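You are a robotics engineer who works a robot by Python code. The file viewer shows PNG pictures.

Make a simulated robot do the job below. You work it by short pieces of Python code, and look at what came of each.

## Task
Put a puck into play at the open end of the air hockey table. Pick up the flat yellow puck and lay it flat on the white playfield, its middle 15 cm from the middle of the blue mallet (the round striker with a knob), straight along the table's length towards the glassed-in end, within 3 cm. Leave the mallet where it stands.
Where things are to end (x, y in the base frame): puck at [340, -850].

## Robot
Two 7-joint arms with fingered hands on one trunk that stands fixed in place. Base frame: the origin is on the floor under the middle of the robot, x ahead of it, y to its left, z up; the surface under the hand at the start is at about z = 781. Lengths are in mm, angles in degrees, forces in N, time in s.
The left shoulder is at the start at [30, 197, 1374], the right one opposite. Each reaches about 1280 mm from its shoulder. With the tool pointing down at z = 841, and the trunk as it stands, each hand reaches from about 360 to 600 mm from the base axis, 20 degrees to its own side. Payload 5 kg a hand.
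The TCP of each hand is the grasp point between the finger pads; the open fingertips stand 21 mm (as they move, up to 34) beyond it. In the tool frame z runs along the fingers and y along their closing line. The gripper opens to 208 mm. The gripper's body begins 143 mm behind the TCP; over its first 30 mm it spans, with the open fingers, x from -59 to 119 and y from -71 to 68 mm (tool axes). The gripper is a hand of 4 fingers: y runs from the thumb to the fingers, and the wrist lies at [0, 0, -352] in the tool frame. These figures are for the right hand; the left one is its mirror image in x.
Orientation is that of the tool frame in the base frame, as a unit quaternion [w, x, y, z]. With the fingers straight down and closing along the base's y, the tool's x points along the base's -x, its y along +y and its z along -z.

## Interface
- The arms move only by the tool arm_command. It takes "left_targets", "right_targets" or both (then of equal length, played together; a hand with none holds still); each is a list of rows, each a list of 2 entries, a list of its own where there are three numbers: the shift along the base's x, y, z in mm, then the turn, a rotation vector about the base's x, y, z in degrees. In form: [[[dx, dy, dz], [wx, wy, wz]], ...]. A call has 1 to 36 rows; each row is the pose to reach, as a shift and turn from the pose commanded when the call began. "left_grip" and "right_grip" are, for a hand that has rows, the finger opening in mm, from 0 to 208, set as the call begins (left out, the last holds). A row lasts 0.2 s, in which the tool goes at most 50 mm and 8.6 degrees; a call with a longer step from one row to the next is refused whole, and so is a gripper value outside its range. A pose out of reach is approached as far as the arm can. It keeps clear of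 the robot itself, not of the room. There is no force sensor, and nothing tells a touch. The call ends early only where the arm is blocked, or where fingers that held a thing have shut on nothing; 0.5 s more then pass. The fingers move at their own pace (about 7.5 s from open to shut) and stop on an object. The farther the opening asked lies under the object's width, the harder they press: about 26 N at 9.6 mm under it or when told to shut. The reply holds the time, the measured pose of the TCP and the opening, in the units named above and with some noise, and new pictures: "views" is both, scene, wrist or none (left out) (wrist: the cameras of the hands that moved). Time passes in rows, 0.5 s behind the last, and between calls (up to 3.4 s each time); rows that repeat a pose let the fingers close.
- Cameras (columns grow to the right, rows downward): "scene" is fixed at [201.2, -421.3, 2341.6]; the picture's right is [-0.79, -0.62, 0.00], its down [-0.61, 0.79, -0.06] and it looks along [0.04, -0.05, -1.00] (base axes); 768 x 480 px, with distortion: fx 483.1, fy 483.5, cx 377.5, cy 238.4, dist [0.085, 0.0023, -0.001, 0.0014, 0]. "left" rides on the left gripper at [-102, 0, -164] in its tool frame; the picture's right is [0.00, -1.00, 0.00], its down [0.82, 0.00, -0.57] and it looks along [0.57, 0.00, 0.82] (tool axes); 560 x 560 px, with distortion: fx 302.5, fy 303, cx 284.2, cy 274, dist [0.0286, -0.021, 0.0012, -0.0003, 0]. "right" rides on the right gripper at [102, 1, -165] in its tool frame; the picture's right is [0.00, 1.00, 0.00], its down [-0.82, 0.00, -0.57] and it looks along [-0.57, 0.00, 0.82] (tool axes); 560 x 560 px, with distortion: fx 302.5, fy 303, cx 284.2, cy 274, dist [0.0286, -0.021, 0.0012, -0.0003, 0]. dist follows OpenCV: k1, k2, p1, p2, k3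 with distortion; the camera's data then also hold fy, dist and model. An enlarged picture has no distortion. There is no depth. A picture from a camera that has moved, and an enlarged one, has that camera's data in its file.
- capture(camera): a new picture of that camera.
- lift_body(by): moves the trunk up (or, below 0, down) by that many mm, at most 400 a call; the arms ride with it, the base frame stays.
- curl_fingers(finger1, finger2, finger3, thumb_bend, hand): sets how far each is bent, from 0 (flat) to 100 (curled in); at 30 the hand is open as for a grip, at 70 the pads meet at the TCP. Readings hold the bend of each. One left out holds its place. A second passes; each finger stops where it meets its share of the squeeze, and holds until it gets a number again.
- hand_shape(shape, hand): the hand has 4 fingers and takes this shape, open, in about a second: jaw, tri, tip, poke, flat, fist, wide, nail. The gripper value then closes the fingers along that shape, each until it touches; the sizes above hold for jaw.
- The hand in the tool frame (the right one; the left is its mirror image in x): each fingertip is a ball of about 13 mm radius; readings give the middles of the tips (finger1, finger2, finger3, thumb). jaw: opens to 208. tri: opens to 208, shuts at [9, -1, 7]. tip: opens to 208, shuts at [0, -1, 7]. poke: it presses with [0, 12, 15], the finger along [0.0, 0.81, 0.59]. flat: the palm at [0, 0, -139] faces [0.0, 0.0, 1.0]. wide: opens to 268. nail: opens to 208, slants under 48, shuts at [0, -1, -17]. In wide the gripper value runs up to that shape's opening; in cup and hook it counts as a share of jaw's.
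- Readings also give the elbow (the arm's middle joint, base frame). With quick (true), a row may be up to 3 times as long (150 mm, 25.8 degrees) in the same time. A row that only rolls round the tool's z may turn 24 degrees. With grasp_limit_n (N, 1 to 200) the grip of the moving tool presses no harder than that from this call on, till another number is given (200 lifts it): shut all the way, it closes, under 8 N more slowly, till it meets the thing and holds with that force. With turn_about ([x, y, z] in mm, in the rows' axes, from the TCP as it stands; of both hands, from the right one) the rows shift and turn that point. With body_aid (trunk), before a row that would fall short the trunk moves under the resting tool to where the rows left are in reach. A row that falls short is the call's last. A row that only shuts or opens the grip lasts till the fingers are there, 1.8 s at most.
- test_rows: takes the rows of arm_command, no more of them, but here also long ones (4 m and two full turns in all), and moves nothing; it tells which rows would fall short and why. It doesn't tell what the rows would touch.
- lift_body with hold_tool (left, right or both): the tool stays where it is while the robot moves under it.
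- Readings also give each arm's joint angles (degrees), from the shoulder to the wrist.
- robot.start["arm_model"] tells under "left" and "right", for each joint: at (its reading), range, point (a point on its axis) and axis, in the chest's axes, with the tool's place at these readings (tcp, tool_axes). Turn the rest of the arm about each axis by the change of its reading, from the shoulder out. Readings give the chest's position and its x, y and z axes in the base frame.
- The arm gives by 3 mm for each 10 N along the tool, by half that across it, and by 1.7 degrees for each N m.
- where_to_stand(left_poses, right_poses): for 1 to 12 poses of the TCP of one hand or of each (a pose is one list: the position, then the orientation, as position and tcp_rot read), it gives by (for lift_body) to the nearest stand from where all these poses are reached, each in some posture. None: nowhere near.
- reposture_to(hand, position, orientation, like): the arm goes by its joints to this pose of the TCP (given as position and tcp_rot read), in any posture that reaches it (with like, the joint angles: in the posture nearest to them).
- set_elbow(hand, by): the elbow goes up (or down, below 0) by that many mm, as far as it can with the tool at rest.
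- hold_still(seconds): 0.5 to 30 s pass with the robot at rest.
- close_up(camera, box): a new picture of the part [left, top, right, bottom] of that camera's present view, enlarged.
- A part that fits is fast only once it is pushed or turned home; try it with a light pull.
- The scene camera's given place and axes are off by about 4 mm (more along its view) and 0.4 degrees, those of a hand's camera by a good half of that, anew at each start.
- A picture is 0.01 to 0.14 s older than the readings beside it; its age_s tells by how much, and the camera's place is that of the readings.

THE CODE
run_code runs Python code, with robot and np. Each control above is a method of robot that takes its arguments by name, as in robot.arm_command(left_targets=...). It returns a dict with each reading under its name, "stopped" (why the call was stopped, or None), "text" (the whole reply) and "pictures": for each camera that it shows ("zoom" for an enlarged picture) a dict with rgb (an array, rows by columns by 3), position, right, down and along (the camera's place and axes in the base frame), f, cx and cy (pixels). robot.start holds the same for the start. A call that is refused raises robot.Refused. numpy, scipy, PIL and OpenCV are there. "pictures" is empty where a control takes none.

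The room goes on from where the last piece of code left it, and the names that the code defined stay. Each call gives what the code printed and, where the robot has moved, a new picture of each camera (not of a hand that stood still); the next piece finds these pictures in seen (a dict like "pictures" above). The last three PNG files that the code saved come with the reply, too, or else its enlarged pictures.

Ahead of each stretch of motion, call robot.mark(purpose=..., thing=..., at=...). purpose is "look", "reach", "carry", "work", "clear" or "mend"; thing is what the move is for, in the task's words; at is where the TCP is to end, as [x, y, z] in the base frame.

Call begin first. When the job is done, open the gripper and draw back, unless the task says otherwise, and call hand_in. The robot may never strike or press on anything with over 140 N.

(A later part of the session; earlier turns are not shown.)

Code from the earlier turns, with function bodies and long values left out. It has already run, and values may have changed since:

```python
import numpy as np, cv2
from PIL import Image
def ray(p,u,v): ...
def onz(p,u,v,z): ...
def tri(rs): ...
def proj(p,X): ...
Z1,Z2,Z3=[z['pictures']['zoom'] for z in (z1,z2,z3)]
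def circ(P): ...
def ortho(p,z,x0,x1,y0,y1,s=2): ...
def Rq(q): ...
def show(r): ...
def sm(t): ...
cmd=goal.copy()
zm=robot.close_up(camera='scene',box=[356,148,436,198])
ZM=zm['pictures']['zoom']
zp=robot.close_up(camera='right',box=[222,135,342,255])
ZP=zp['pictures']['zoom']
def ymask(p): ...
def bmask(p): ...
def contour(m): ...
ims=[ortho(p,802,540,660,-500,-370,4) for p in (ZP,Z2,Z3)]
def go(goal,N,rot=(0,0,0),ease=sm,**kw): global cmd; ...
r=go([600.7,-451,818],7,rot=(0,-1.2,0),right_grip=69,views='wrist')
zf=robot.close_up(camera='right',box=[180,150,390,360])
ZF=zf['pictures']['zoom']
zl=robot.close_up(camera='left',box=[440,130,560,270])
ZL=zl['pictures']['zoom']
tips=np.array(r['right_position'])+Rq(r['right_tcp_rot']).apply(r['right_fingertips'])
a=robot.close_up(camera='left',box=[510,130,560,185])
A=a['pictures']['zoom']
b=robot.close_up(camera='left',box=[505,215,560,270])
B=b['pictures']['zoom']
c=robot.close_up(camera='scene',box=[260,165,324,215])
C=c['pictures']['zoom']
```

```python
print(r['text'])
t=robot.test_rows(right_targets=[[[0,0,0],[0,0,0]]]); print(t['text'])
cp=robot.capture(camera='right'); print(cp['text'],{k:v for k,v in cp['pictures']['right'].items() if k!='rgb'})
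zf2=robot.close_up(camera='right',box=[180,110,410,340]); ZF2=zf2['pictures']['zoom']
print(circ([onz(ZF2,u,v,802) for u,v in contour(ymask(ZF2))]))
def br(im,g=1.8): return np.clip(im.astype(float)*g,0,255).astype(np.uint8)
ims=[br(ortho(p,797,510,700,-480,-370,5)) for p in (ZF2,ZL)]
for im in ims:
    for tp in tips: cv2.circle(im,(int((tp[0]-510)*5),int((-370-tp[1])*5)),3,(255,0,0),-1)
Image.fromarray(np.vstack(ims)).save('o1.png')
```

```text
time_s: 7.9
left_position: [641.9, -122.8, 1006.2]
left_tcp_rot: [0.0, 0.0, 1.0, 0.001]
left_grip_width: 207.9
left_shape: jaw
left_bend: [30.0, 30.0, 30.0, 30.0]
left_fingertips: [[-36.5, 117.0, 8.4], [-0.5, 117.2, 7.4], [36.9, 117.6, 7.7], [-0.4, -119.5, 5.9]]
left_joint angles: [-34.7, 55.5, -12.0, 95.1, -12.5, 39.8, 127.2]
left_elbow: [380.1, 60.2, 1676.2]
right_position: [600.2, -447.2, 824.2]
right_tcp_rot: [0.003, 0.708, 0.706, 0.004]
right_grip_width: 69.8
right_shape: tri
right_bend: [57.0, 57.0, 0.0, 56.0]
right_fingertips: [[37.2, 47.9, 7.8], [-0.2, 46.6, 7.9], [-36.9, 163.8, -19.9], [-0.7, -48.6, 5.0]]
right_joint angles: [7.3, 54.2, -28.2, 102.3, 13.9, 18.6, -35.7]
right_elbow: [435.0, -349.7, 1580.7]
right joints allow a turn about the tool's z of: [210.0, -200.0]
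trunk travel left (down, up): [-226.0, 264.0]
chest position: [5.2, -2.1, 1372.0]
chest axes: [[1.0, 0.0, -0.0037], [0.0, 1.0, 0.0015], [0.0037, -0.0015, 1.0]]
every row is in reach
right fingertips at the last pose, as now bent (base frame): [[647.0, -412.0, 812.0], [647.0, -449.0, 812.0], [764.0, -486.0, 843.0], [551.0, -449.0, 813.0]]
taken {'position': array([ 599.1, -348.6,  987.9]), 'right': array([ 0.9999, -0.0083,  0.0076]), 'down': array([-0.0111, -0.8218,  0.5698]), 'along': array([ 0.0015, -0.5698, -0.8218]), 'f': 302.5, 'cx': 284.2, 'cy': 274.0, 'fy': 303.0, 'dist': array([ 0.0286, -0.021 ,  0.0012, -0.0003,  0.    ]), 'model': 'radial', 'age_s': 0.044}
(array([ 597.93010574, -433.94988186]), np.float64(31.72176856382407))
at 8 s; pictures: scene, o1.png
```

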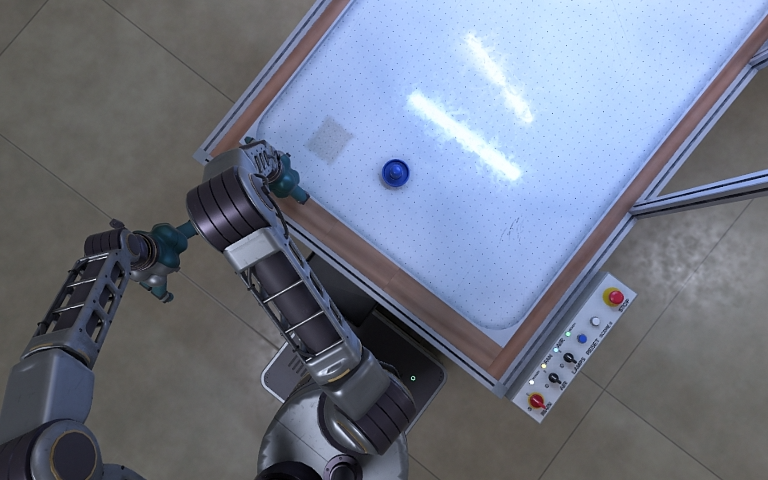

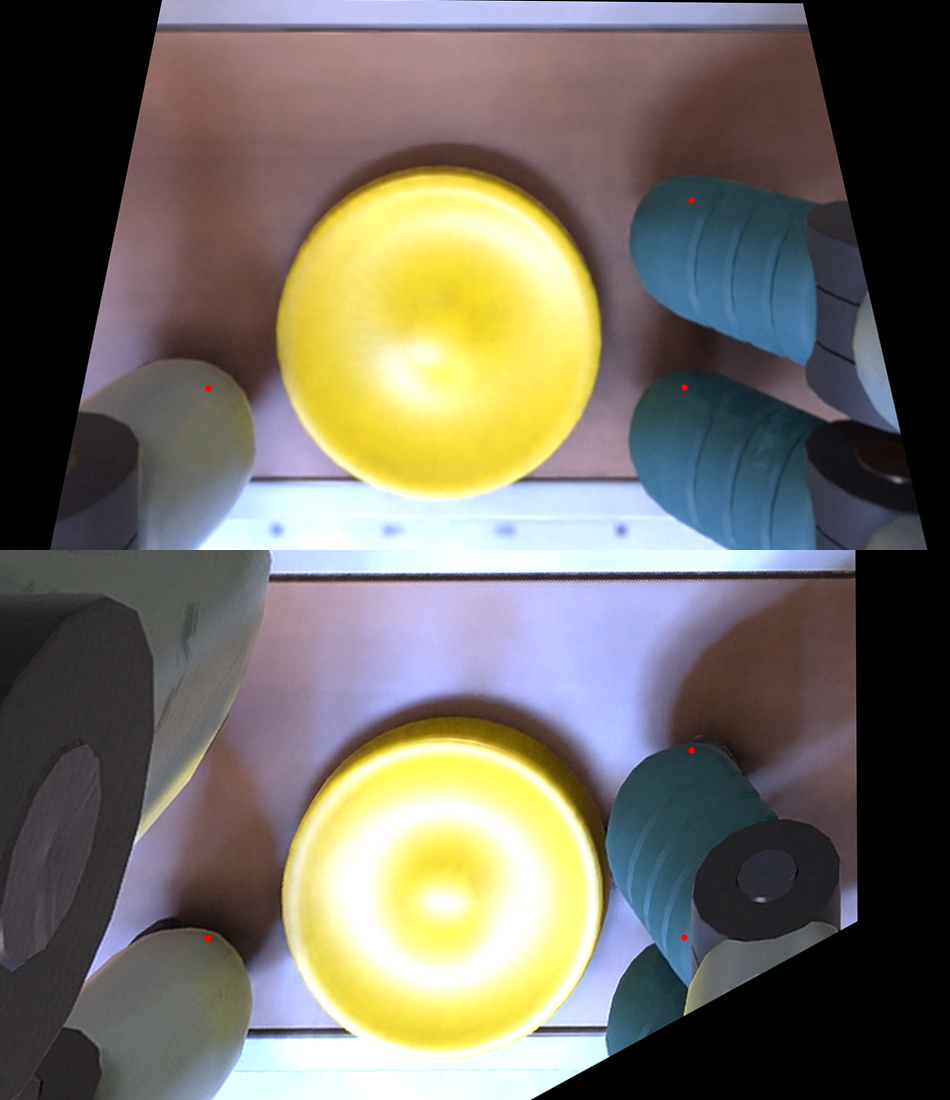

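```python
robot.mark(purpose='reach',thing='yellow puck',at=[600,-448,823])
r=go([601.0,-450.0,821.3],1,rot=(0,1.1,0))
r=robot.arm_command(right_targets=[[[0,0,0],[0,0,0]]],right_grip=0,grasp_limit_n=10,views='wrist'); show(r)
zf=robot.close_up(camera='right',box=[180,120,390,330]); ZG=zf['pictures']['zoom']
zl=robot.close_up(camera='left',box=[440,130,560,270]); ZL2=zl['pictures']['zoom']
print(r['text'])
```

```text
t 8.6 stopped None pos [ 601.  -448.1  823.4] rot [0.0, 0.709, 0.705, 0.0] w 69.1 bend [57.0, 57.0, 0.0, 57.0]
tips tool [[37.2, 47.9, 7.8], [-0.2, 46.6, 7.9], [-36.9, 163.8, -19.9], [-0.9, -49.8, 6.7]]
tips base [[649.1, -411.2, 815.6], [647.6, -448.6, 815.5], [764.6, -485.9, 843.3], [551.2, -448.7, 816.7]]
joints [6.7, 54.4, -28.6, 102.0, 13.8, 19.3, -35.2] elbow [435.5, -344.8, 1582.9]
t 10.9 stopped None pos [ 601.4 -448.   823.6] rot [0.0, 0.709, 0.705, 0.001] w 40.7 bend [65.0, 63.0, 8.0, 61.0]
tips tool [[37.4, 27.4, 7.7], [-0.1, 31.3, 7.7], [-37.0, 152.5, -8.6], [0.1, -35.1, 5.3]]
tips base [[629.0, -410.7, 816.0], [632.7, -448.3, 815.9], [753.7, -485.9, 832.4], [566.3, -447.7, 818.3]]
joints [6.8, 54.3, -28.5, 102.0, 13.8, 19.3, -35.3] elbow [435.2, -345.9, 1584.1]
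time_s: 10.9
left_position: [641.1, -123.2, 1006.3]
left_tcp_rot: [0.0, 0.0, 1.0, 0.001]
left_grip_width: 207.9
left_shape: jaw
left_bend: [30.0, 30.0, 30.0, 30.0]
left_fingertips: [[-36.5, 117.0, 8.4], [-0.5, 117.2, 7.4], [36.9, 117.6, 7.7], [-0.4, -119.5, 5.9]]
left_joint angles: [-34.7, 55.4, -12.0, 95.2, -12.5, 39.8, 127.2]
left_elbow: [380.1, 60.2, 1676.2]
right_position: [601.4, -448.0, 823.6]
right_tcp_rot: [0.0, 0.709, 0.705, 0.001]
right_grip_width: 40.7
right_shape: tri
right_bend: [65.0, 63.0, 8.0, 61.0]
right_fingertips: [[37.4, 27.4, 7.7], [-0.1, 31.3, 7.7], [-37.0, 152.5, -8.6], [0.1, -35.1, 5.3]]
right_joint angles: [6.8, 54.3, -28.5, 102.0, 13.8, 19.3, -35.3]
right_elbow: [435.2, -345.9, 1584.1]
right joints allow a turn about the tool's z of: [200.0, -200.0]
trunk travel left (down, up): [-226.0, 264.0]
chest position: [5.7, -2.5, 1371.9]
chest axes: [[1.0, 0.0, -0.0041], [0.0, 1.0, 0.0018], [0.0041, -0.0018, 1.0]]
at 11 s; pictures: scene, right, 034_zoom.png, 035_zoom.png
```

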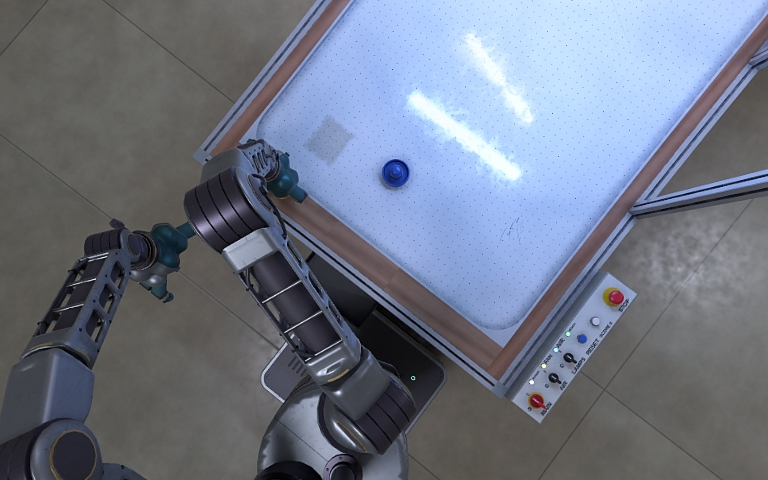

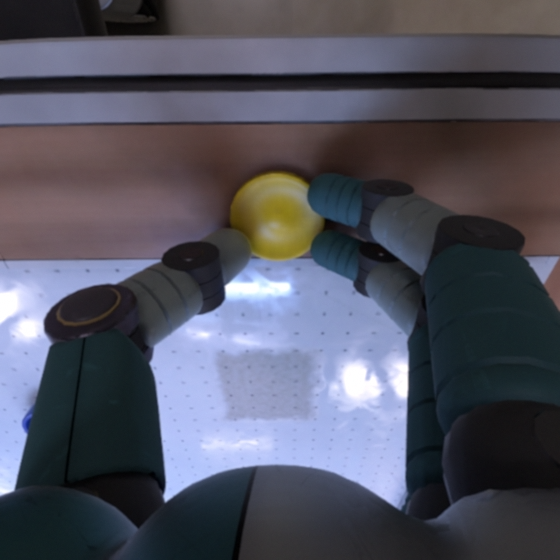

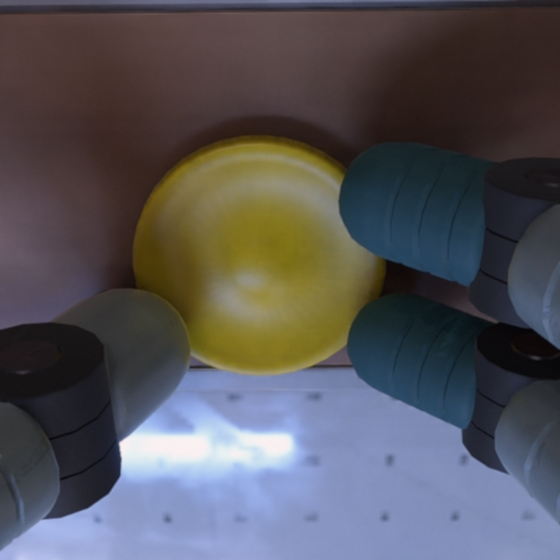

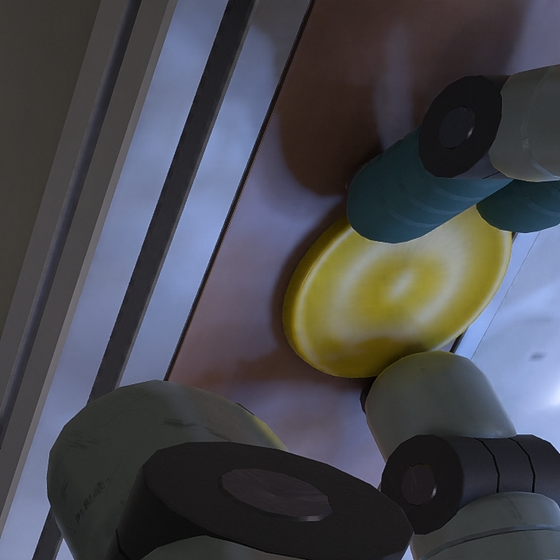

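```python
grasp=r
robot.mark(purpose='carry',thing='yellow puck',at=[601,-449,852])
r=go([601.0,-450.0,851.3],5,views='wrist')
zf=robot.close_up(camera='right',box=[180,120,390,330]); ZH=zf['pictures']['zoom']
zl=robot.close_up(camera='left',box=[440,130,560,270]); ZL3=zl['pictures']['zoom']
```

```text
t 12.4 stopped None pos [ 600.4 -446.9  852.1] rot [0.002, 0.709, 0.706, 0.001] w 36.6 bend [65.0, 64.0, 26.0, 62.0]
tips tool [[36.7, 24.9, 6.9], [-0.4, 27.4, 6.9], [-37.7, 124.0, 6.2], [0.9, -32.6, 4.3]]
tips base [[625.5, -410.3, 845.3], [627.8, -447.4, 845.3], [724.3, -485.1, 846.5], [567.8, -445.9, 847.7]]
joints [5.0, 51.6, -29.8, 103.4, 13.1, 20.8, -34.6] elbow [425.8, -337.7, 1604.5]
at 12 s; pictures: scene, right, 038_zoom.png, 039_zoom.png
```

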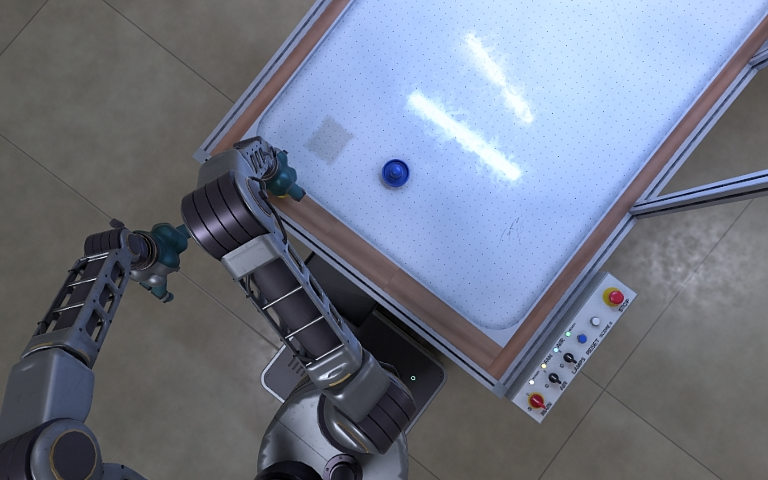

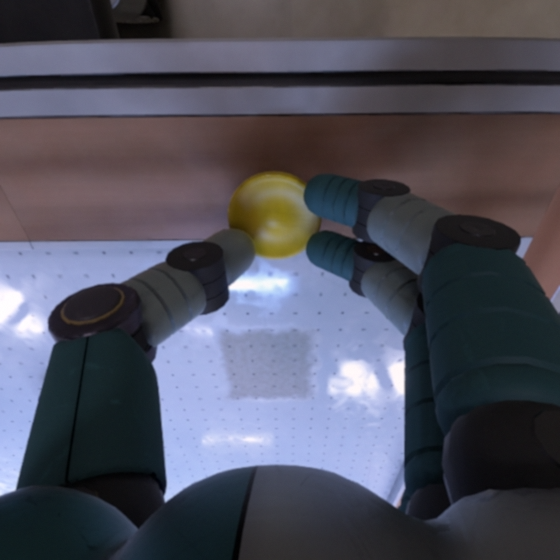

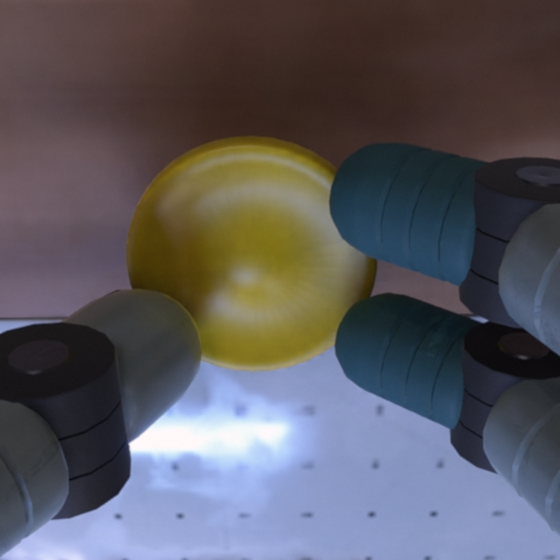

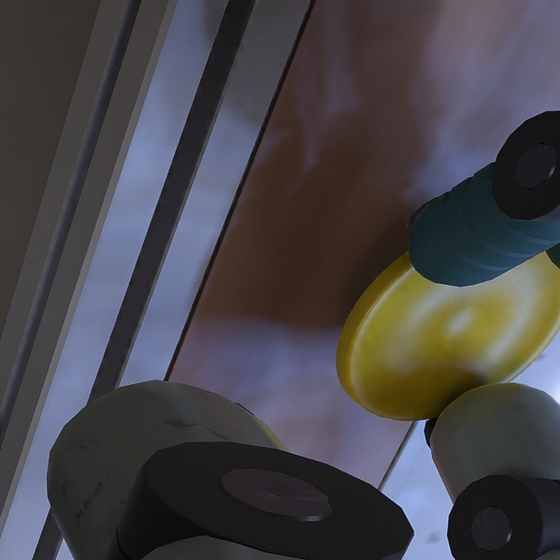

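```python
zf=robot.close_up(camera='right',box=[210,150,350,290]); ZI=zf['pictures']['zoom']
zl=robot.close_up(camera='left',box=[495,170,560,250]); ZL4=zl['pictures']['zoom']
print({k:v for k,v in ZI.items() if k!='rgb'})
t=robot.test_rows(right_targets=[[[0,0,0],[0,0,0]]]); print(t['text'])
from scipy.optimize import least_squares
def ymask2(p):
    im=p['rgb'].astype(float)
    return (((im[...,0]+im[...,1])/2>1.9*im[...,2]+6)&(im[...,1]>0.72*im[...,0])&(im[...,0]>30)).astype(np.uint8)
def sil(p,c,n,rad=31.5,th=6.0):
    n=n/np.linalg.norm(n);a=np.cross(n,[0,1,0]);a/=np.linalg.norm(a);b=np.cross(n,a)
    t=np.linspace(0,2*np.pi,180,endpoint=False)
    ring=np.cos(t)[:,None]*a+np.sin(t)[:,None]*b
    P=np.vstack([c+ring*rad+n*(th/2-0.5),c+ring*rad-n*(th/2-0.5)])
    return cv2.convexHull(proj(p,P).astype(np.float32))
def hullpts(p):
    c=contour(ymask2(p));h=cv2.convexHull(c.astype(np.float32))
    k=np.array([abs(cv2.pointPolygonTest(h,(float(u),float(v)),True))<1.5 and 3<u<p['rgb'].shape[1]-4 and 3<v<p['rgb'].shape[0]-4 for u,v in c])
    return c[k][::4]
def fit(ps,c0,tilt0=(0,0)):
    cs=[hullpts(p) for p in ps]
    def res(x):
        out=[]
        for p,c in zip(ps,cs):
            h=sil(p,c0+x[:3],np.array([x[3]/50,x[4]/50,1]))
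            sc=((c0-p['position'])@p['along'])/p['f']
            out+=[cv2.pointPolygonTest(h,(float(u),float(v)),True)*sc for u,v in c]
        return np.array(out)
    def jac(x):
        return np.stack([(res(x+e*0.05)-res(x-e*0.05))/0.1 for e in np.eye(5)],1)
    s=least_squares(res,np.array([0,0,0,*tilt0],float),jac=jac,loss='cauchy',f_scale=0.2)
    return np.round(c0+s.x[:3],1),np.round(np.degrees(np.arctan(s.x[3:]/50)),1),round(float(np.median(abs(s.fun))),2)
for nm,p,z in (('ZP',ZP,800),('ZF',ZF,800),('ZG',ZG,800),('ZH',ZH,826),('ZI',ZI,826),('ZL',ZL,800),('ZL2',ZL2,800),('ZL3',ZL3,826),('ZL4',ZL4,826)):
    print(nm,fit([p],np.array([597,-433.,z])))
```

```text
{'position': array([ 602.2, -347. , 1016.3]), 'right': array([ 1.    , -0.0059,  0.0032]), 'down': array([-0.0066, -0.8211,  0.5708]), 'along': array([-8.000e-04, -5.709e-01, -8.211e-01]), 'f': 1211.9, 'cx': 296.5, 'cy': 495.1, 'age_s': 0.037}
every row is in reach
right fingertips at the last pose, as now bent (base frame): [[625.0, -411.0, 845.0], [628.0, -448.0, 845.0], [724.0, -485.0, 847.0], [567.0, -448.0, 848.0]]
ZP (array([ 598.9, -434.6,  799.6]), array([-2.5, -2. ]), 0.1)
ZF (array([ 597.8, -434.7,  798.5]), array([-2.3, -1.9]), 0.13)
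ZG (array([ 594.7, -433.4,  797.8]), array([ 0.2, -4.2]), 0.11)
ZH (array([ 595.3, -435.5,  819.7]), array([ 1.8, -2.9]), 0.09)
ZI (array([ 595.3, -435.2,  820.6]), array([ 1.7, -3.4]), 0.09)
ZL (array([ 571.4, -502.7,  726.5]), array([ 1.6, -3.3]), 0.12)
ZL2 (array([ 594. , -443.7,  786.8]), array([ 2. , -0.6]), 0.17)
ZL3 (array([ 549.1, -522.6,  728.8]), array([ 9. , -7.1]), 0.16)
ZL4 (array([ 531.2, -550.9,  693.5]), array([ 14.8, -11.3]), 0.15)
at 12 s; pictures: scene, 041_zoom.png, 042_zoom.png
```

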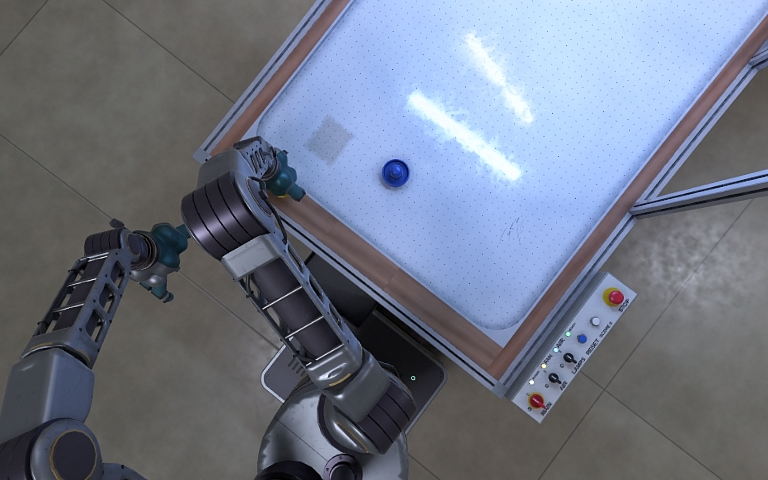

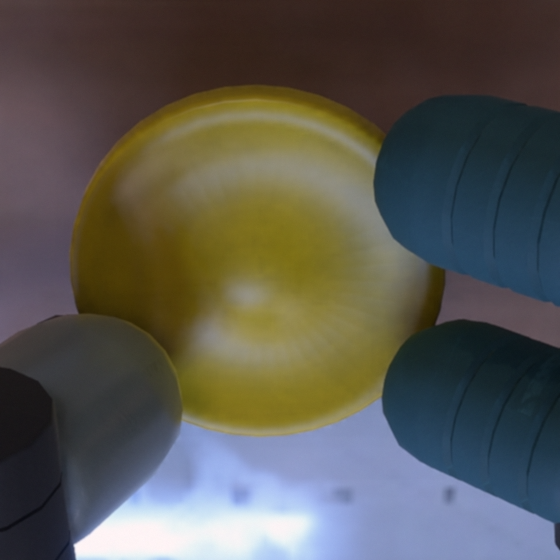

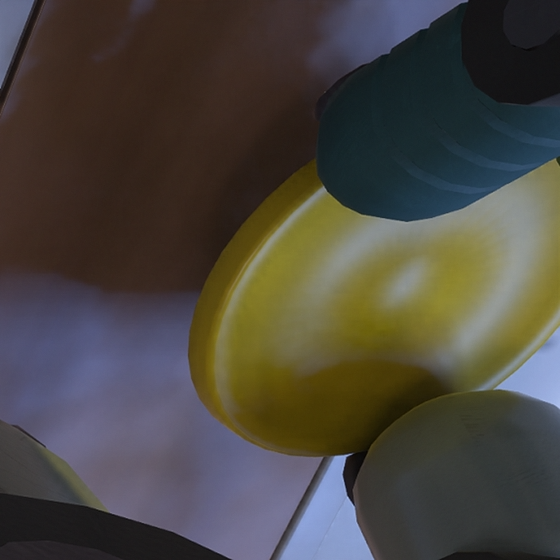

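```python
def edgefit(p,c0,which='all',excl=None,rad=31.5):
    # sub-pixel outline by yellowness gradient along normals of a predicted outline
    im=cv2.GaussianBlur(p['rgb'].astype(np.float32),(0,0),1.0)
    Y=np.log((im[...,1]+8)/(im[...,2]+8))
    h=sil(p,c0,np.array([0,0,1.]))[:,0];m=h.mean(0);out=[]
    for q in h:
        n=(q-m)/np.linalg.norm(q-m);s=np.arange(-14,14.01,0.25)
        P=(q+s[:,None]*n).astype(np.float32)
        if P.min()<2 or P.max()>557: continue
        v=cv2.remap(Y,P[None,:,0],P[None,:,1],cv2.INTER_LINEAR)[0]
        col=cv2.remap(im,P[None,:,0],P[None,:,1],cv2.INTER_LINEAR)[0]
        thr=0.5*(np.percentile(v,90)+v[-8:].mean())
        k=np.where(v>thr)[0]
        if len(k)==0 or k[-1]>len(s)-6 or v.max()-v[-8:].mean()<0.4: continue
        pt=P[k[-1]]
        if excl and excl(*pt): continue
        out.append(pt)
    return np.array(out)
def fit2(items,c0,free_tilt=False):
    def res(x):
        out=[]
        for p,c,off in items:
            h=sil(p,c0+x[:3]+off,np.array([x[3]/50,x[4]/50,1]))
            sc=((c0-p['position'])@p['along'])/p['f']
            out+=[cv2.pointPolygonTest(h,(float(u),float(v)),True)*sc for u,v in c]
        return np.array(out+list(x[3:]*(0 if free_tilt else 100)))
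    jac=lambda x:np.stack([(res(x+e*0.05)-res(x-e*0.05))/0.1 for e in np.eye(5)],1)
    s=least_squares(res,np.zeros(5),jac=jac,loss='soft_l1',f_scale=0.15)
    return np.round(c0+s.x[:3],1),np.round(np.degrees(np.arctan(s.x[3:]/50)),1),round(float(np.median(abs(s.fun))),2)
O=np.zeros(3)
E={}
for nm,p,c0,ex in (('ZP',ZP,[598.8,-435,799],None),('ZF',ZF,[598,-435,798.5],None),
   ('ZG',ZG,[595,-433,798],lambda u,v:(u>335 and not 258<v<290) or (u<195 and v>283)),
   ('ZH',ZH,[595,-433,824],lambda u,v:(u>325 and not 262<v<290) or (u<205 and v>283)),
   ('ZL',ZL,[600.3,-435,800],lambda u,v:v<190),
   ('ZL2',ZL2,[598,-433,800],lambda u,v:(u>345 and v<245) or (u>372 and v>340)),
   ('ZL3',ZL3,[596,-432,826],lambda u,v:(u>405 and v<295) or (u>430 and v>372))):
    c0=np.array(c0,float)
    for it in range(2):
        e=edgefit(p,c0,excl=ex); f=fit2([(p,e,O)],c0); c0=f[0]
    E[nm]=e; print(nm,len(e),f,fit2([(p,e,O)],c0,True))
for a,b,pa,pb,z in (('ZF','ZL',ZF,ZL,800),('ZG','ZL2',ZG,ZL2,800),('ZH','ZL3',ZH,ZL3,826)):
    print(a,b,fit2([(pa,E[a],O),(pb,E[b],O)],np.array([597,-433.,z]),True))
zz=robot.close_up(camera='right',box=[170,230,400,460]); ZQ=zz['pictures']['zoom']
Image.fromarray(ortho(ZQ,781,480,720,-720,-470,4)).save('o1.png')
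```

```text
ZP 182 (array([ 598.9, -434.9,  799.3]), array([-0., -0.]), 0.18) (array([ 598.8, -434.6,  800.3]), array([-3. , -2.1]), 0.1)
ZF 182 (array([ 598. , -434.8,  798.4]), array([-0., -0.]), 0.21) (array([ 597.8, -434.6,  799.2]), array([-3.7, -1.6]), 0.14)
ZG 114 (array([ 594.5, -434.5,  795.5]), array([-0., -0.]), 0.18) (array([ 594.7, -433.6,  797.8]), array([-2.7, -2.7]), 0.09)
ZH 108 (array([ 595.2, -436.3,  818.1]), array([-0., -0.]), 0.14) (array([ 595.7, -434.9,  821.9]), array([-1.3, -3.9]), 0.08)
ZL 154 (array([ 598.4, -438.8,  794. ]), array([-0., -0.]), 0.14) (array([ 601.6, -432.6,  801.5]), array([-0.2, -1.9]), 0.22)
ZL2 107 (array([ 594.9, -442.2,  788.8]), array([ 0., -0.]), 0.15) (array([ 596.3, -439.8,  791.7]), array([ 1.4, -0.8]), 0.09)
ZL3 88 (array([ 586.1, -456.7,  801.2]), array([ 0., -0.]), 0.21) (array([ 594.4, -442. ,  817.9]), array([-0.3, -3.2]), 0.08)
ZF ZL (array([ 598.4, -435.8,  797. ]), array([-1.1, -0.4]), 0.33)
ZG ZL2 (array([ 595.1, -434. ,  797.3]), array([-7.2, -0.1]), 0.48)
ZH ZL3 (array([ 596.7, -433.1,  826.8]), array([ 2.5, -7.2]), 0.43)
at 12 s; pictures: o1.png
```

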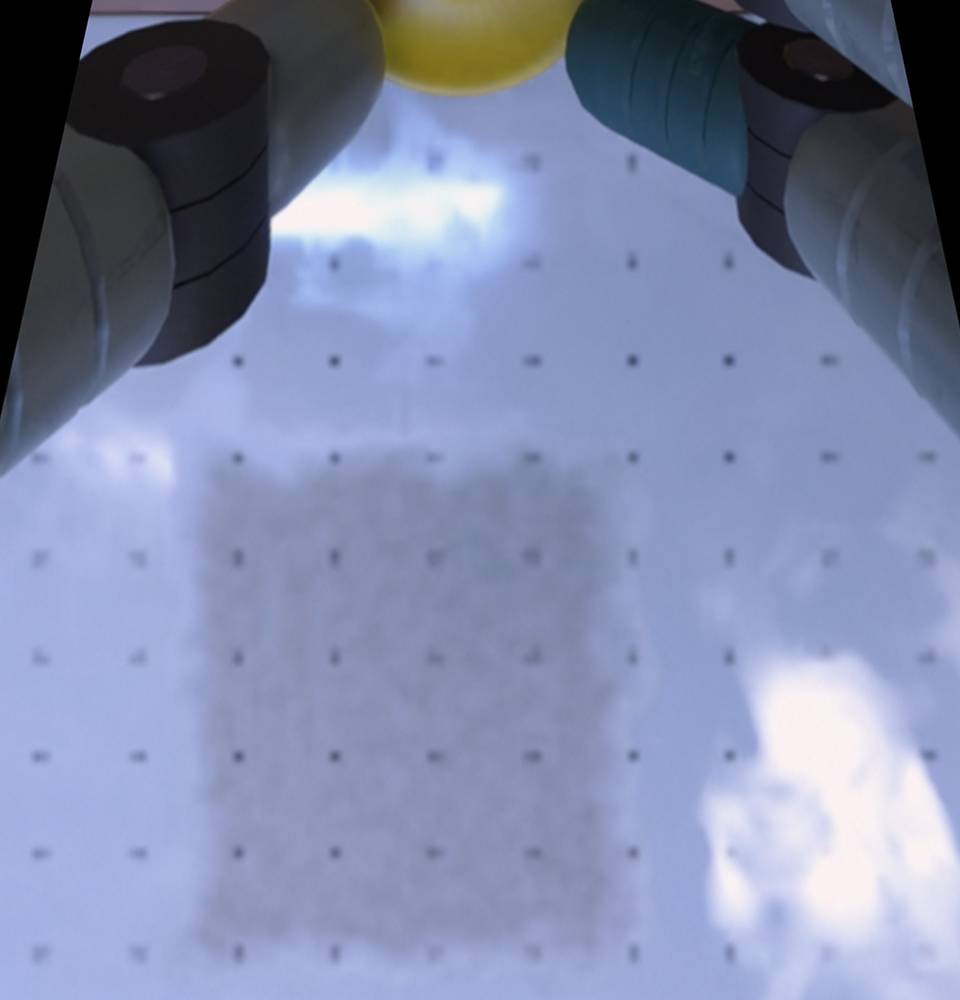

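```python
robot.mark(purpose='carry',thing='yellow puck',at=[347,-864,806])
P0=cmd.copy();P2=np.array([348.0,-866.0,817.0]);P1=np.array([560,-850,858.])
tt=np.linspace(0,1,400)[:,None];B_=(1-tt)**2*P0+2*tt*(1-tt)*P1+tt**2*P2
sl=np.r_[0,np.cumsum(np.linalg.norm(np.diff(B_,axis=0),axis=1))]
N=20
pts=np.array([[np.interp(sm(i/N)*sl[-1],sl,B_[:,k]) for k in range(3)] for i in range(1,N+1)])
print(sl[-1],np.linalg.norm(pts[:,:2]+[-4,16]-[344,-700],axis=1).min())
r=robot.arm_command(right_targets=[[(p-P0).tolist(),[0,0,0]] for p in pts],views='both');cmd=P2.copy();show(r)
zf=robot.close_up(camera='right',box=[180,120,390,330]); ZJ=zf['pictures']['zoom']
```

```text
531.5206718226082 148.6664971284962
t 16.8 stopped None pos [ 347.7 -863.2  818.4] rot [0.002, 0.709, 0.706, 0.001] w 36.6 bend [65.0, 64.0, 25.0, 62.0]
tips tool [[36.7, 24.9, 6.9], [-0.4, 27.4, 6.9], [-37.7, 124.0, 6.2], [0.9, -32.6, 4.3]]
tips base [[372.8, -826.6, 811.6], [375.1, -863.7, 811.6], [471.6, -901.4, 812.8], [315.1, -862.2, 814.0]]
joints [54.0, 49.9, -19.1, 80.4, 11.5, 33.0, -72.7] elbow [249.0, -597.7, 1522.1]
at 17 s; pictures: scene, right, 047_zoom.png
```

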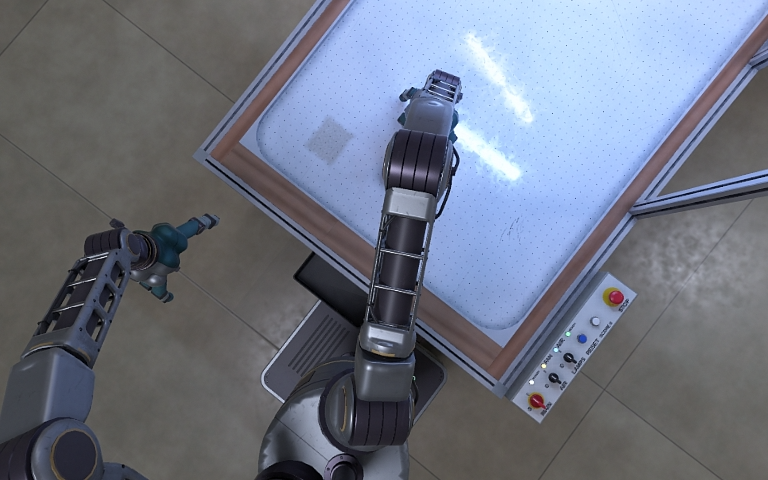

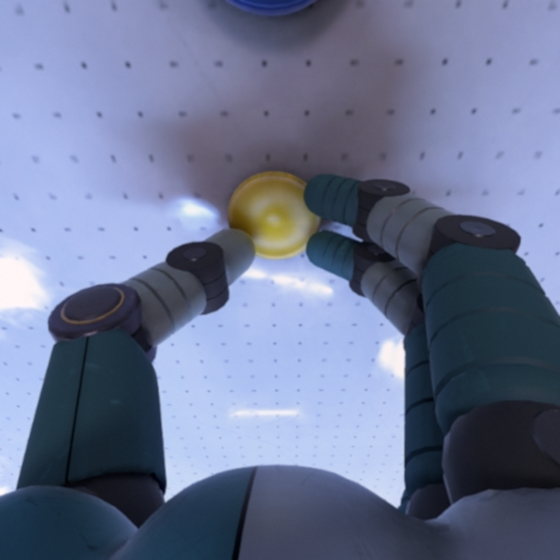

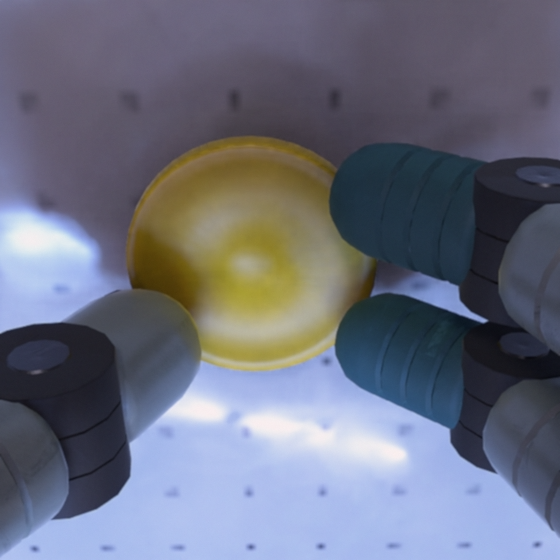

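```python
zz=robot.close_up(camera='right',box=[110,0,440,330]); ZR=zz['pictures']['zoom']
im=ortho(ZR,778,230,460,-900,-720,4); Image.fromarray(im).save('o1.png')
g=cv2.cvtColor(im,cv2.COLOR_RGB2GRAY).astype(np.float32)
d=cv2.GaussianBlur(g,(0,0),14)-cv2.GaussianBlur(g,(0,0),3)
n,lab,st,ce=cv2.connectedComponentsWithStats((d>7).astype(np.uint8))
H=np.array([c for c,s in zip(ce,st) if 25<s[4]<450 and 170<c[1]<430])
print(np.round(sorted([(round(-720-c[1]/4),230+c[0]/4) for c in H]),1).tolist())
cm=contour(bmask(ZR)); cm=cm[cm[:,1]>3]
Pm=np.array([onz(ZR,u,v,790) for u,v in cm])
s=least_squares(lambda c:np.linalg.norm(Pm[:,:2]-c,axis=1)-44.5,[344,-700]);print('mallet',s.x)
print('puck',onz(ZJ,252,257,794))
```

```text
[[-826.0, 377.3], [-814.0, 311.3], [-814.0, 411.4], [-813.0, 261.2], [-813.0, 286.4], [-813.0, 336.7], [-813.0, 361.0], [-813.0, 386.2], [-813.0, 436.6], [-788.0, 261.2], [-788.0, 286.3], [-788.0, 311.5], [-788.0, 336.7], [-788.0, 361.1], [-788.0, 386.3], [-788.0, 411.3], [-788.0, 436.2], [-764.0, 261.2], [-764.0, 286.4], [-764.0, 311.4], [-764.0, 336.6], [-764.0, 361.1], [-764.0, 386.4], [-764.0, 411.3]]
mallet [ 340.67197362 -698.73020263]
puck [ 340.53493353 -847.73400331  794.        ]
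at 17 s; pictures: o1.png
```

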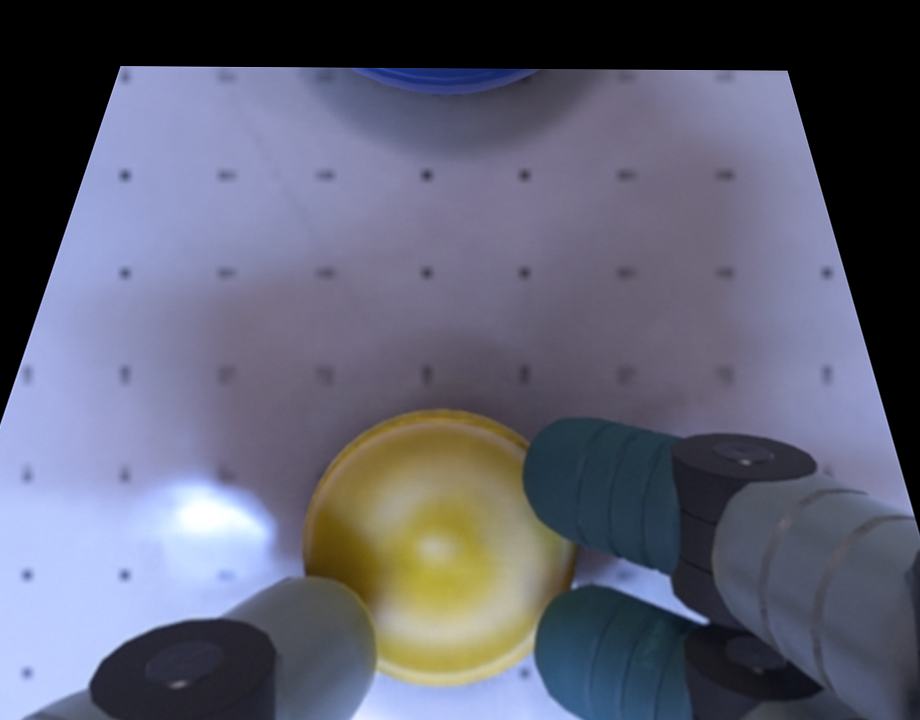

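```python
robot.mark(purpose='carry',thing='yellow puck',at=[348,-864,807])
r=go(cmd+[0,-1,-12],4,views='wrist')
zz=robot.close_up(camera='right',box=[110,0,440,330]); ZS=zz['pictures']['zoom']
print(ZS['position'])
im=ortho(ZS,778,230,460,-900,-720,4); Image.fromarray(im).save('o1.png')
t=robot.test_rows(right_targets=[[[0,0,0],[0,0,0]]]); print(t['text'])
```

```text
t 17.9 stopped None pos [ 346.5 -865.4  805.9] rot [0.0, 0.709, 0.706, 0.001] w 36.6 bend [65.0, 65.0, 25.0, 62.0]
tips tool [[36.4, 24.5, 8.2], [-0.4, 27.4, 6.9], [-37.7, 124.0, 6.2], [0.9, -32.6, 4.3]]
tips base [[371.2, -829.1, 797.8], [373.9, -865.9, 799.0], [470.3, -903.6, 799.8], [313.9, -864.4, 801.6]]
joints [54.4, 51.2, -18.9, 79.3, 11.5, 32.9, -72.6] elbow [250.3, -601.9, 1508.7]
[ 348.2 -765.5  972.1]
every row is in reach
right fingertips at the last pose, as now bent (base frame): [[372.0, -828.0, 798.0], [375.0, -865.0, 799.0], [471.0, -902.0, 800.0], [314.0, -865.0, 802.0]]
at 18 s; pictures: scene, right, o1.png
```

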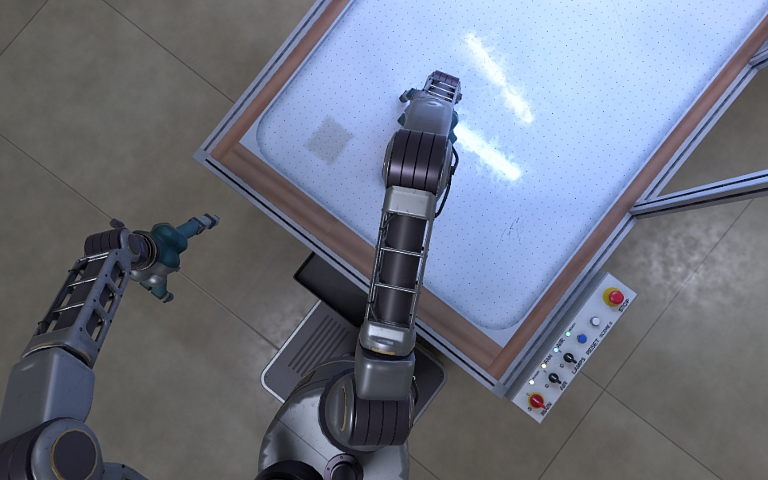

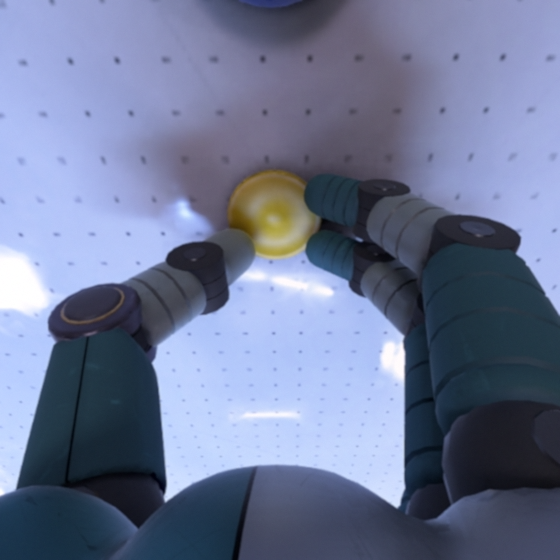

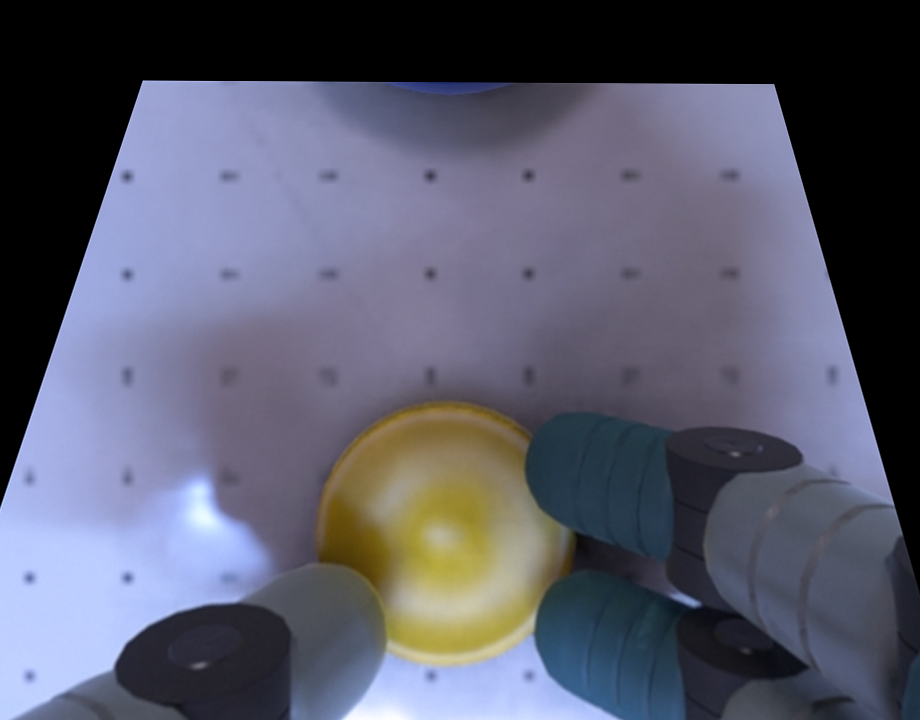

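```python
robot.mark(purpose='clear',thing='yellow puck',at=[347,-865,806])
r=robot.arm_command(right_targets=[[[0,0,0],[0,0,0]]],right_grip=54,views='wrist'); show(r)
zz=robot.close_up(camera='right',box=[110,0,440,330]); ZT=zz['pictures']['zoom']
im=ortho(ZT,778,230,460,-900,-720,4); Image.fromarray(im).save('o1.png')
```

```text
t 19.1 stopped None pos [ 346.4 -865.2  805.6] rot [0.002, 0.709, 0.706, 0.001] w 54.7 bend [60.0, 60.0, 0.0, 59.0]
tips tool [[37.0, 39.9, 8.0], [-0.3, 40.4, 8.4], [-37.0, 163.5, -17.6], [0.3, -41.5, 5.3]]
tips base [[386.5, -828.4, 797.7], [386.8, -865.7, 797.4], [509.7, -902.9, 823.9], [304.9, -864.7, 800.1]]
joints [54.4, 51.2, -18.8, 79.4, 11.5, 32.8, -72.7] elbow [250.3, -601.9, 1508.7]
at 19 s; pictures: scene, right, o1.png
```

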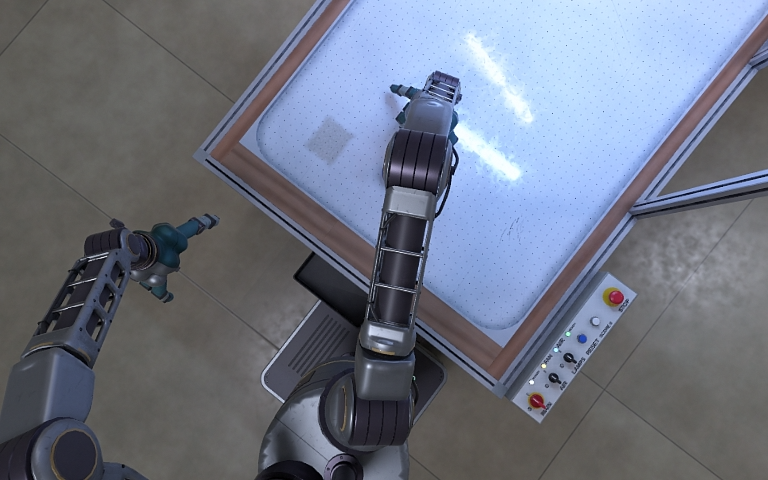

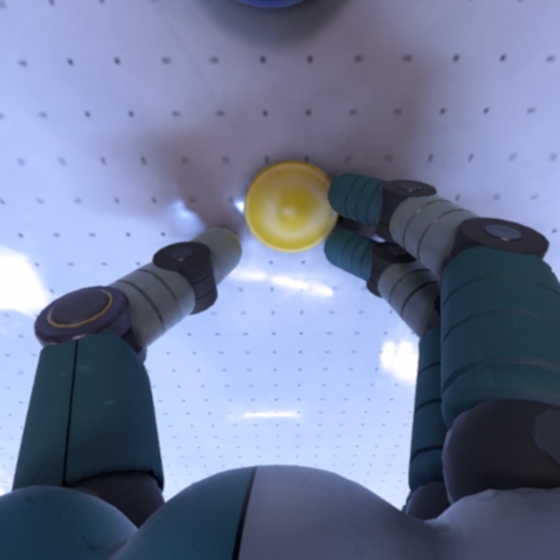

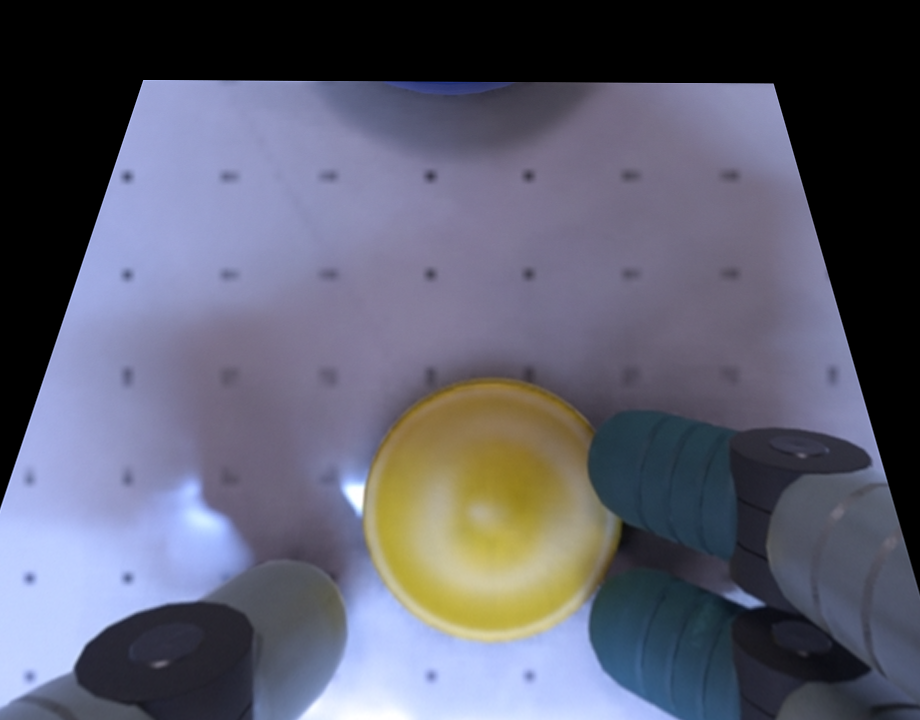

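```python
zz=robot.close_up(camera='right',box=[110,0,440,330]); ZU=zz['pictures']['zoom']
im=ortho(ZU,778,230,460,-900,-720,4); Image.fromarray(im).save('o1.png')
for p in (ZT,ZU):
    c0=np.array([353,-846,781.])
    for it in range(2):
        e=edgefit(p,c0,excl=lambda u,v:u>365); f=fit2([(p,e,O)],c0); c0=f[0]
    print(f)
```

```text
(array([ 353.2, -848. ,  772.2]), array([-0.,  0.]), 0.26)
(array([ 353.2, -848. ,  772.2]), array([-0.,  0.]), 0.27)
at 19 s; pictures: o1.png
```

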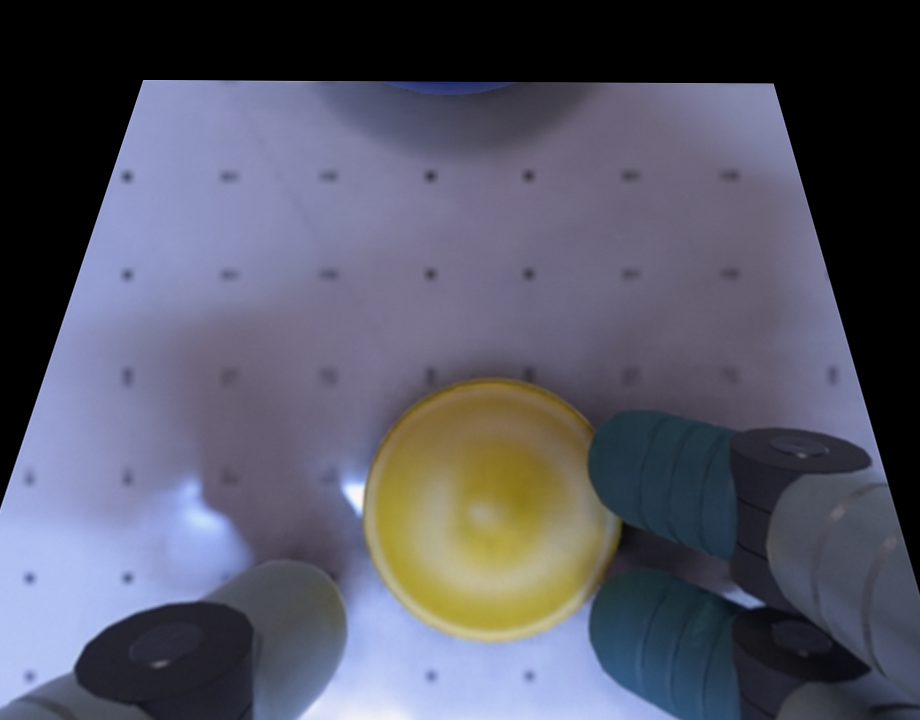

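```python
robot.mark(purpose='clear',thing='yellow puck',at=[397,-765,1000])
N=14;rows=[]
for i in range(1,N+1):
    t=i/N; s=sm(max(0,(t-0.4)/0.6))
    rows.append([[50*s,100*s,194*sm(t)],[0,0,0]])
r=robot.arm_command(right_targets=rows,right_grip=130,views='both'); cmd=cmd+[50,100,194]; show(r)
zz=robot.close_up(camera='right',box=[90,0,390,300]); ZV=zz['pictures']['zoom']
im=ortho(ZV,778,230,460,-920,-630,3); Image.fromarray(im).save('o1.png')
```

```text
t 22.4 stopped None pos [ 398.8 -764.4  998.6] rot [0.002, 0.709, 0.706, -0.001] w 127.5 bend [45.0, 45.0, 1.0, 46.0]
tips tool [[36.8, 77.7, 9.5], [-0.2, 78.3, 8.0], [-36.9, 161.7, -17.6], [-0.4, -79.5, 5.9]]
tips base [[476.7, -728.0, 989.1], [477.1, -765.0, 990.7], [560.3, -801.9, 1016.6], [319.3, -764.5, 992.6]]
joints [35.9, 30.5, -27.0, 97.8, 4.8, 37.0, -60.9] elbow [240.7, -498.7, 1681.8]
at 22 s; pictures: scene, right, o1.png
```

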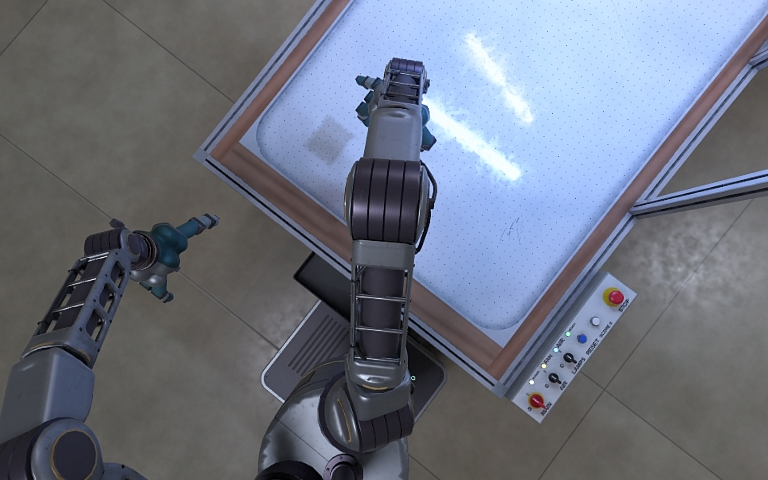

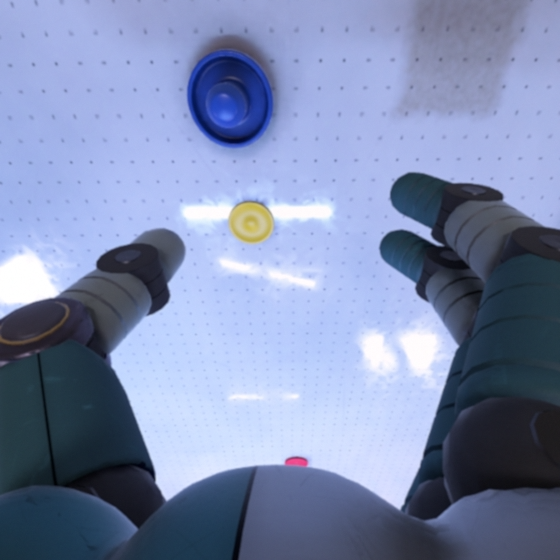

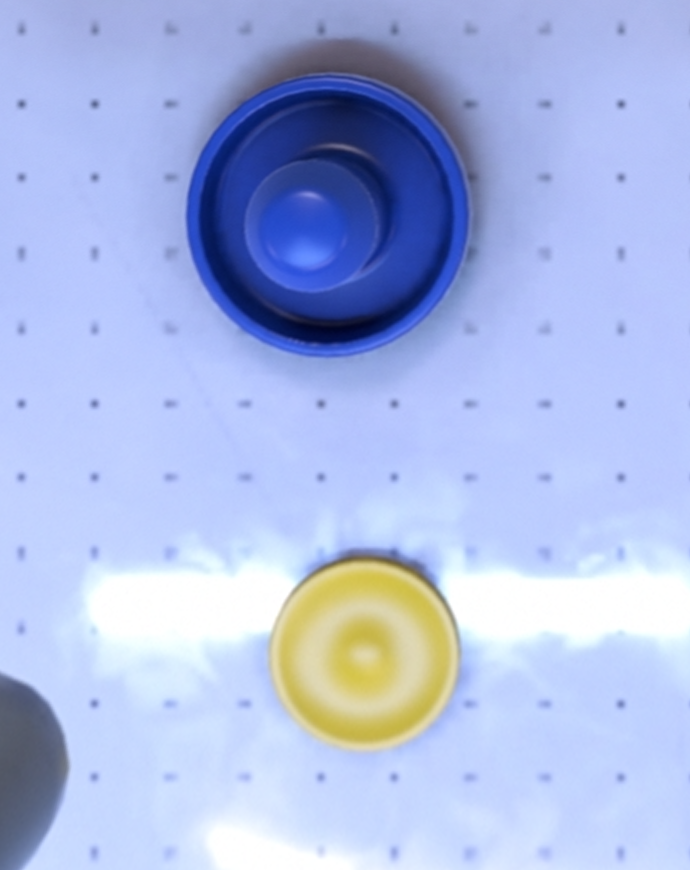

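```python
zz=robot.close_up(camera='right',box=[130,30,360,260]); ZW=zz['pictures']['zoom']
for p in (ZV,ZW):
    pk=circ([onz(p,u,v,782) for u,v in contour(ymask(p))]); ml=circ([onz(p,u,v,795) for u,v in contour(bmask(p))])
    print('puck',pk,'mallet',ml,'diff',pk[0]-ml[0],'off given',np.linalg.norm(pk[0]-[340,-850]))
```

```text
puck (array([ 351.96331986, -845.3406599 ]), np.float64(28.9901629790928)) mallet (array([ 341.6475553 , -700.24813655]), np.float64(44.69343061088496)) diff [  10.31576457 -145.09252335] off given 12.838632028829464
puck (array([ 351.94160694, -846.70464923]), np.float64(28.422227305489315)) mallet (array([ 341.71011099, -700.30782179]), np.float64(44.78741194799214)) diff [  10.23149595 -146.39682744] off given 12.387950312790414
at 22 s; pictures: 061_zoom.png
```

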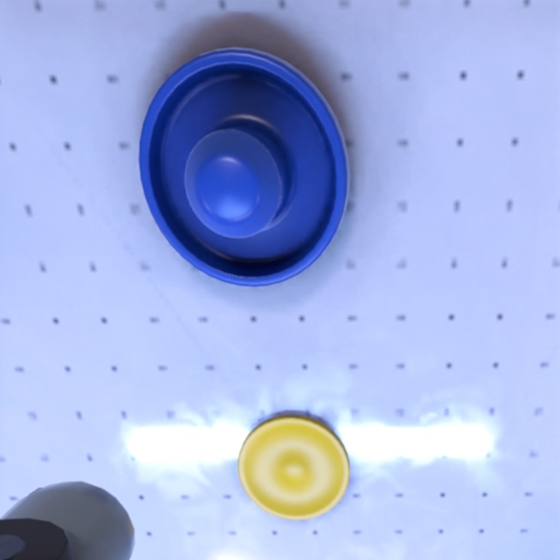

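Request:
hand_in()

```text
Handed in.
```

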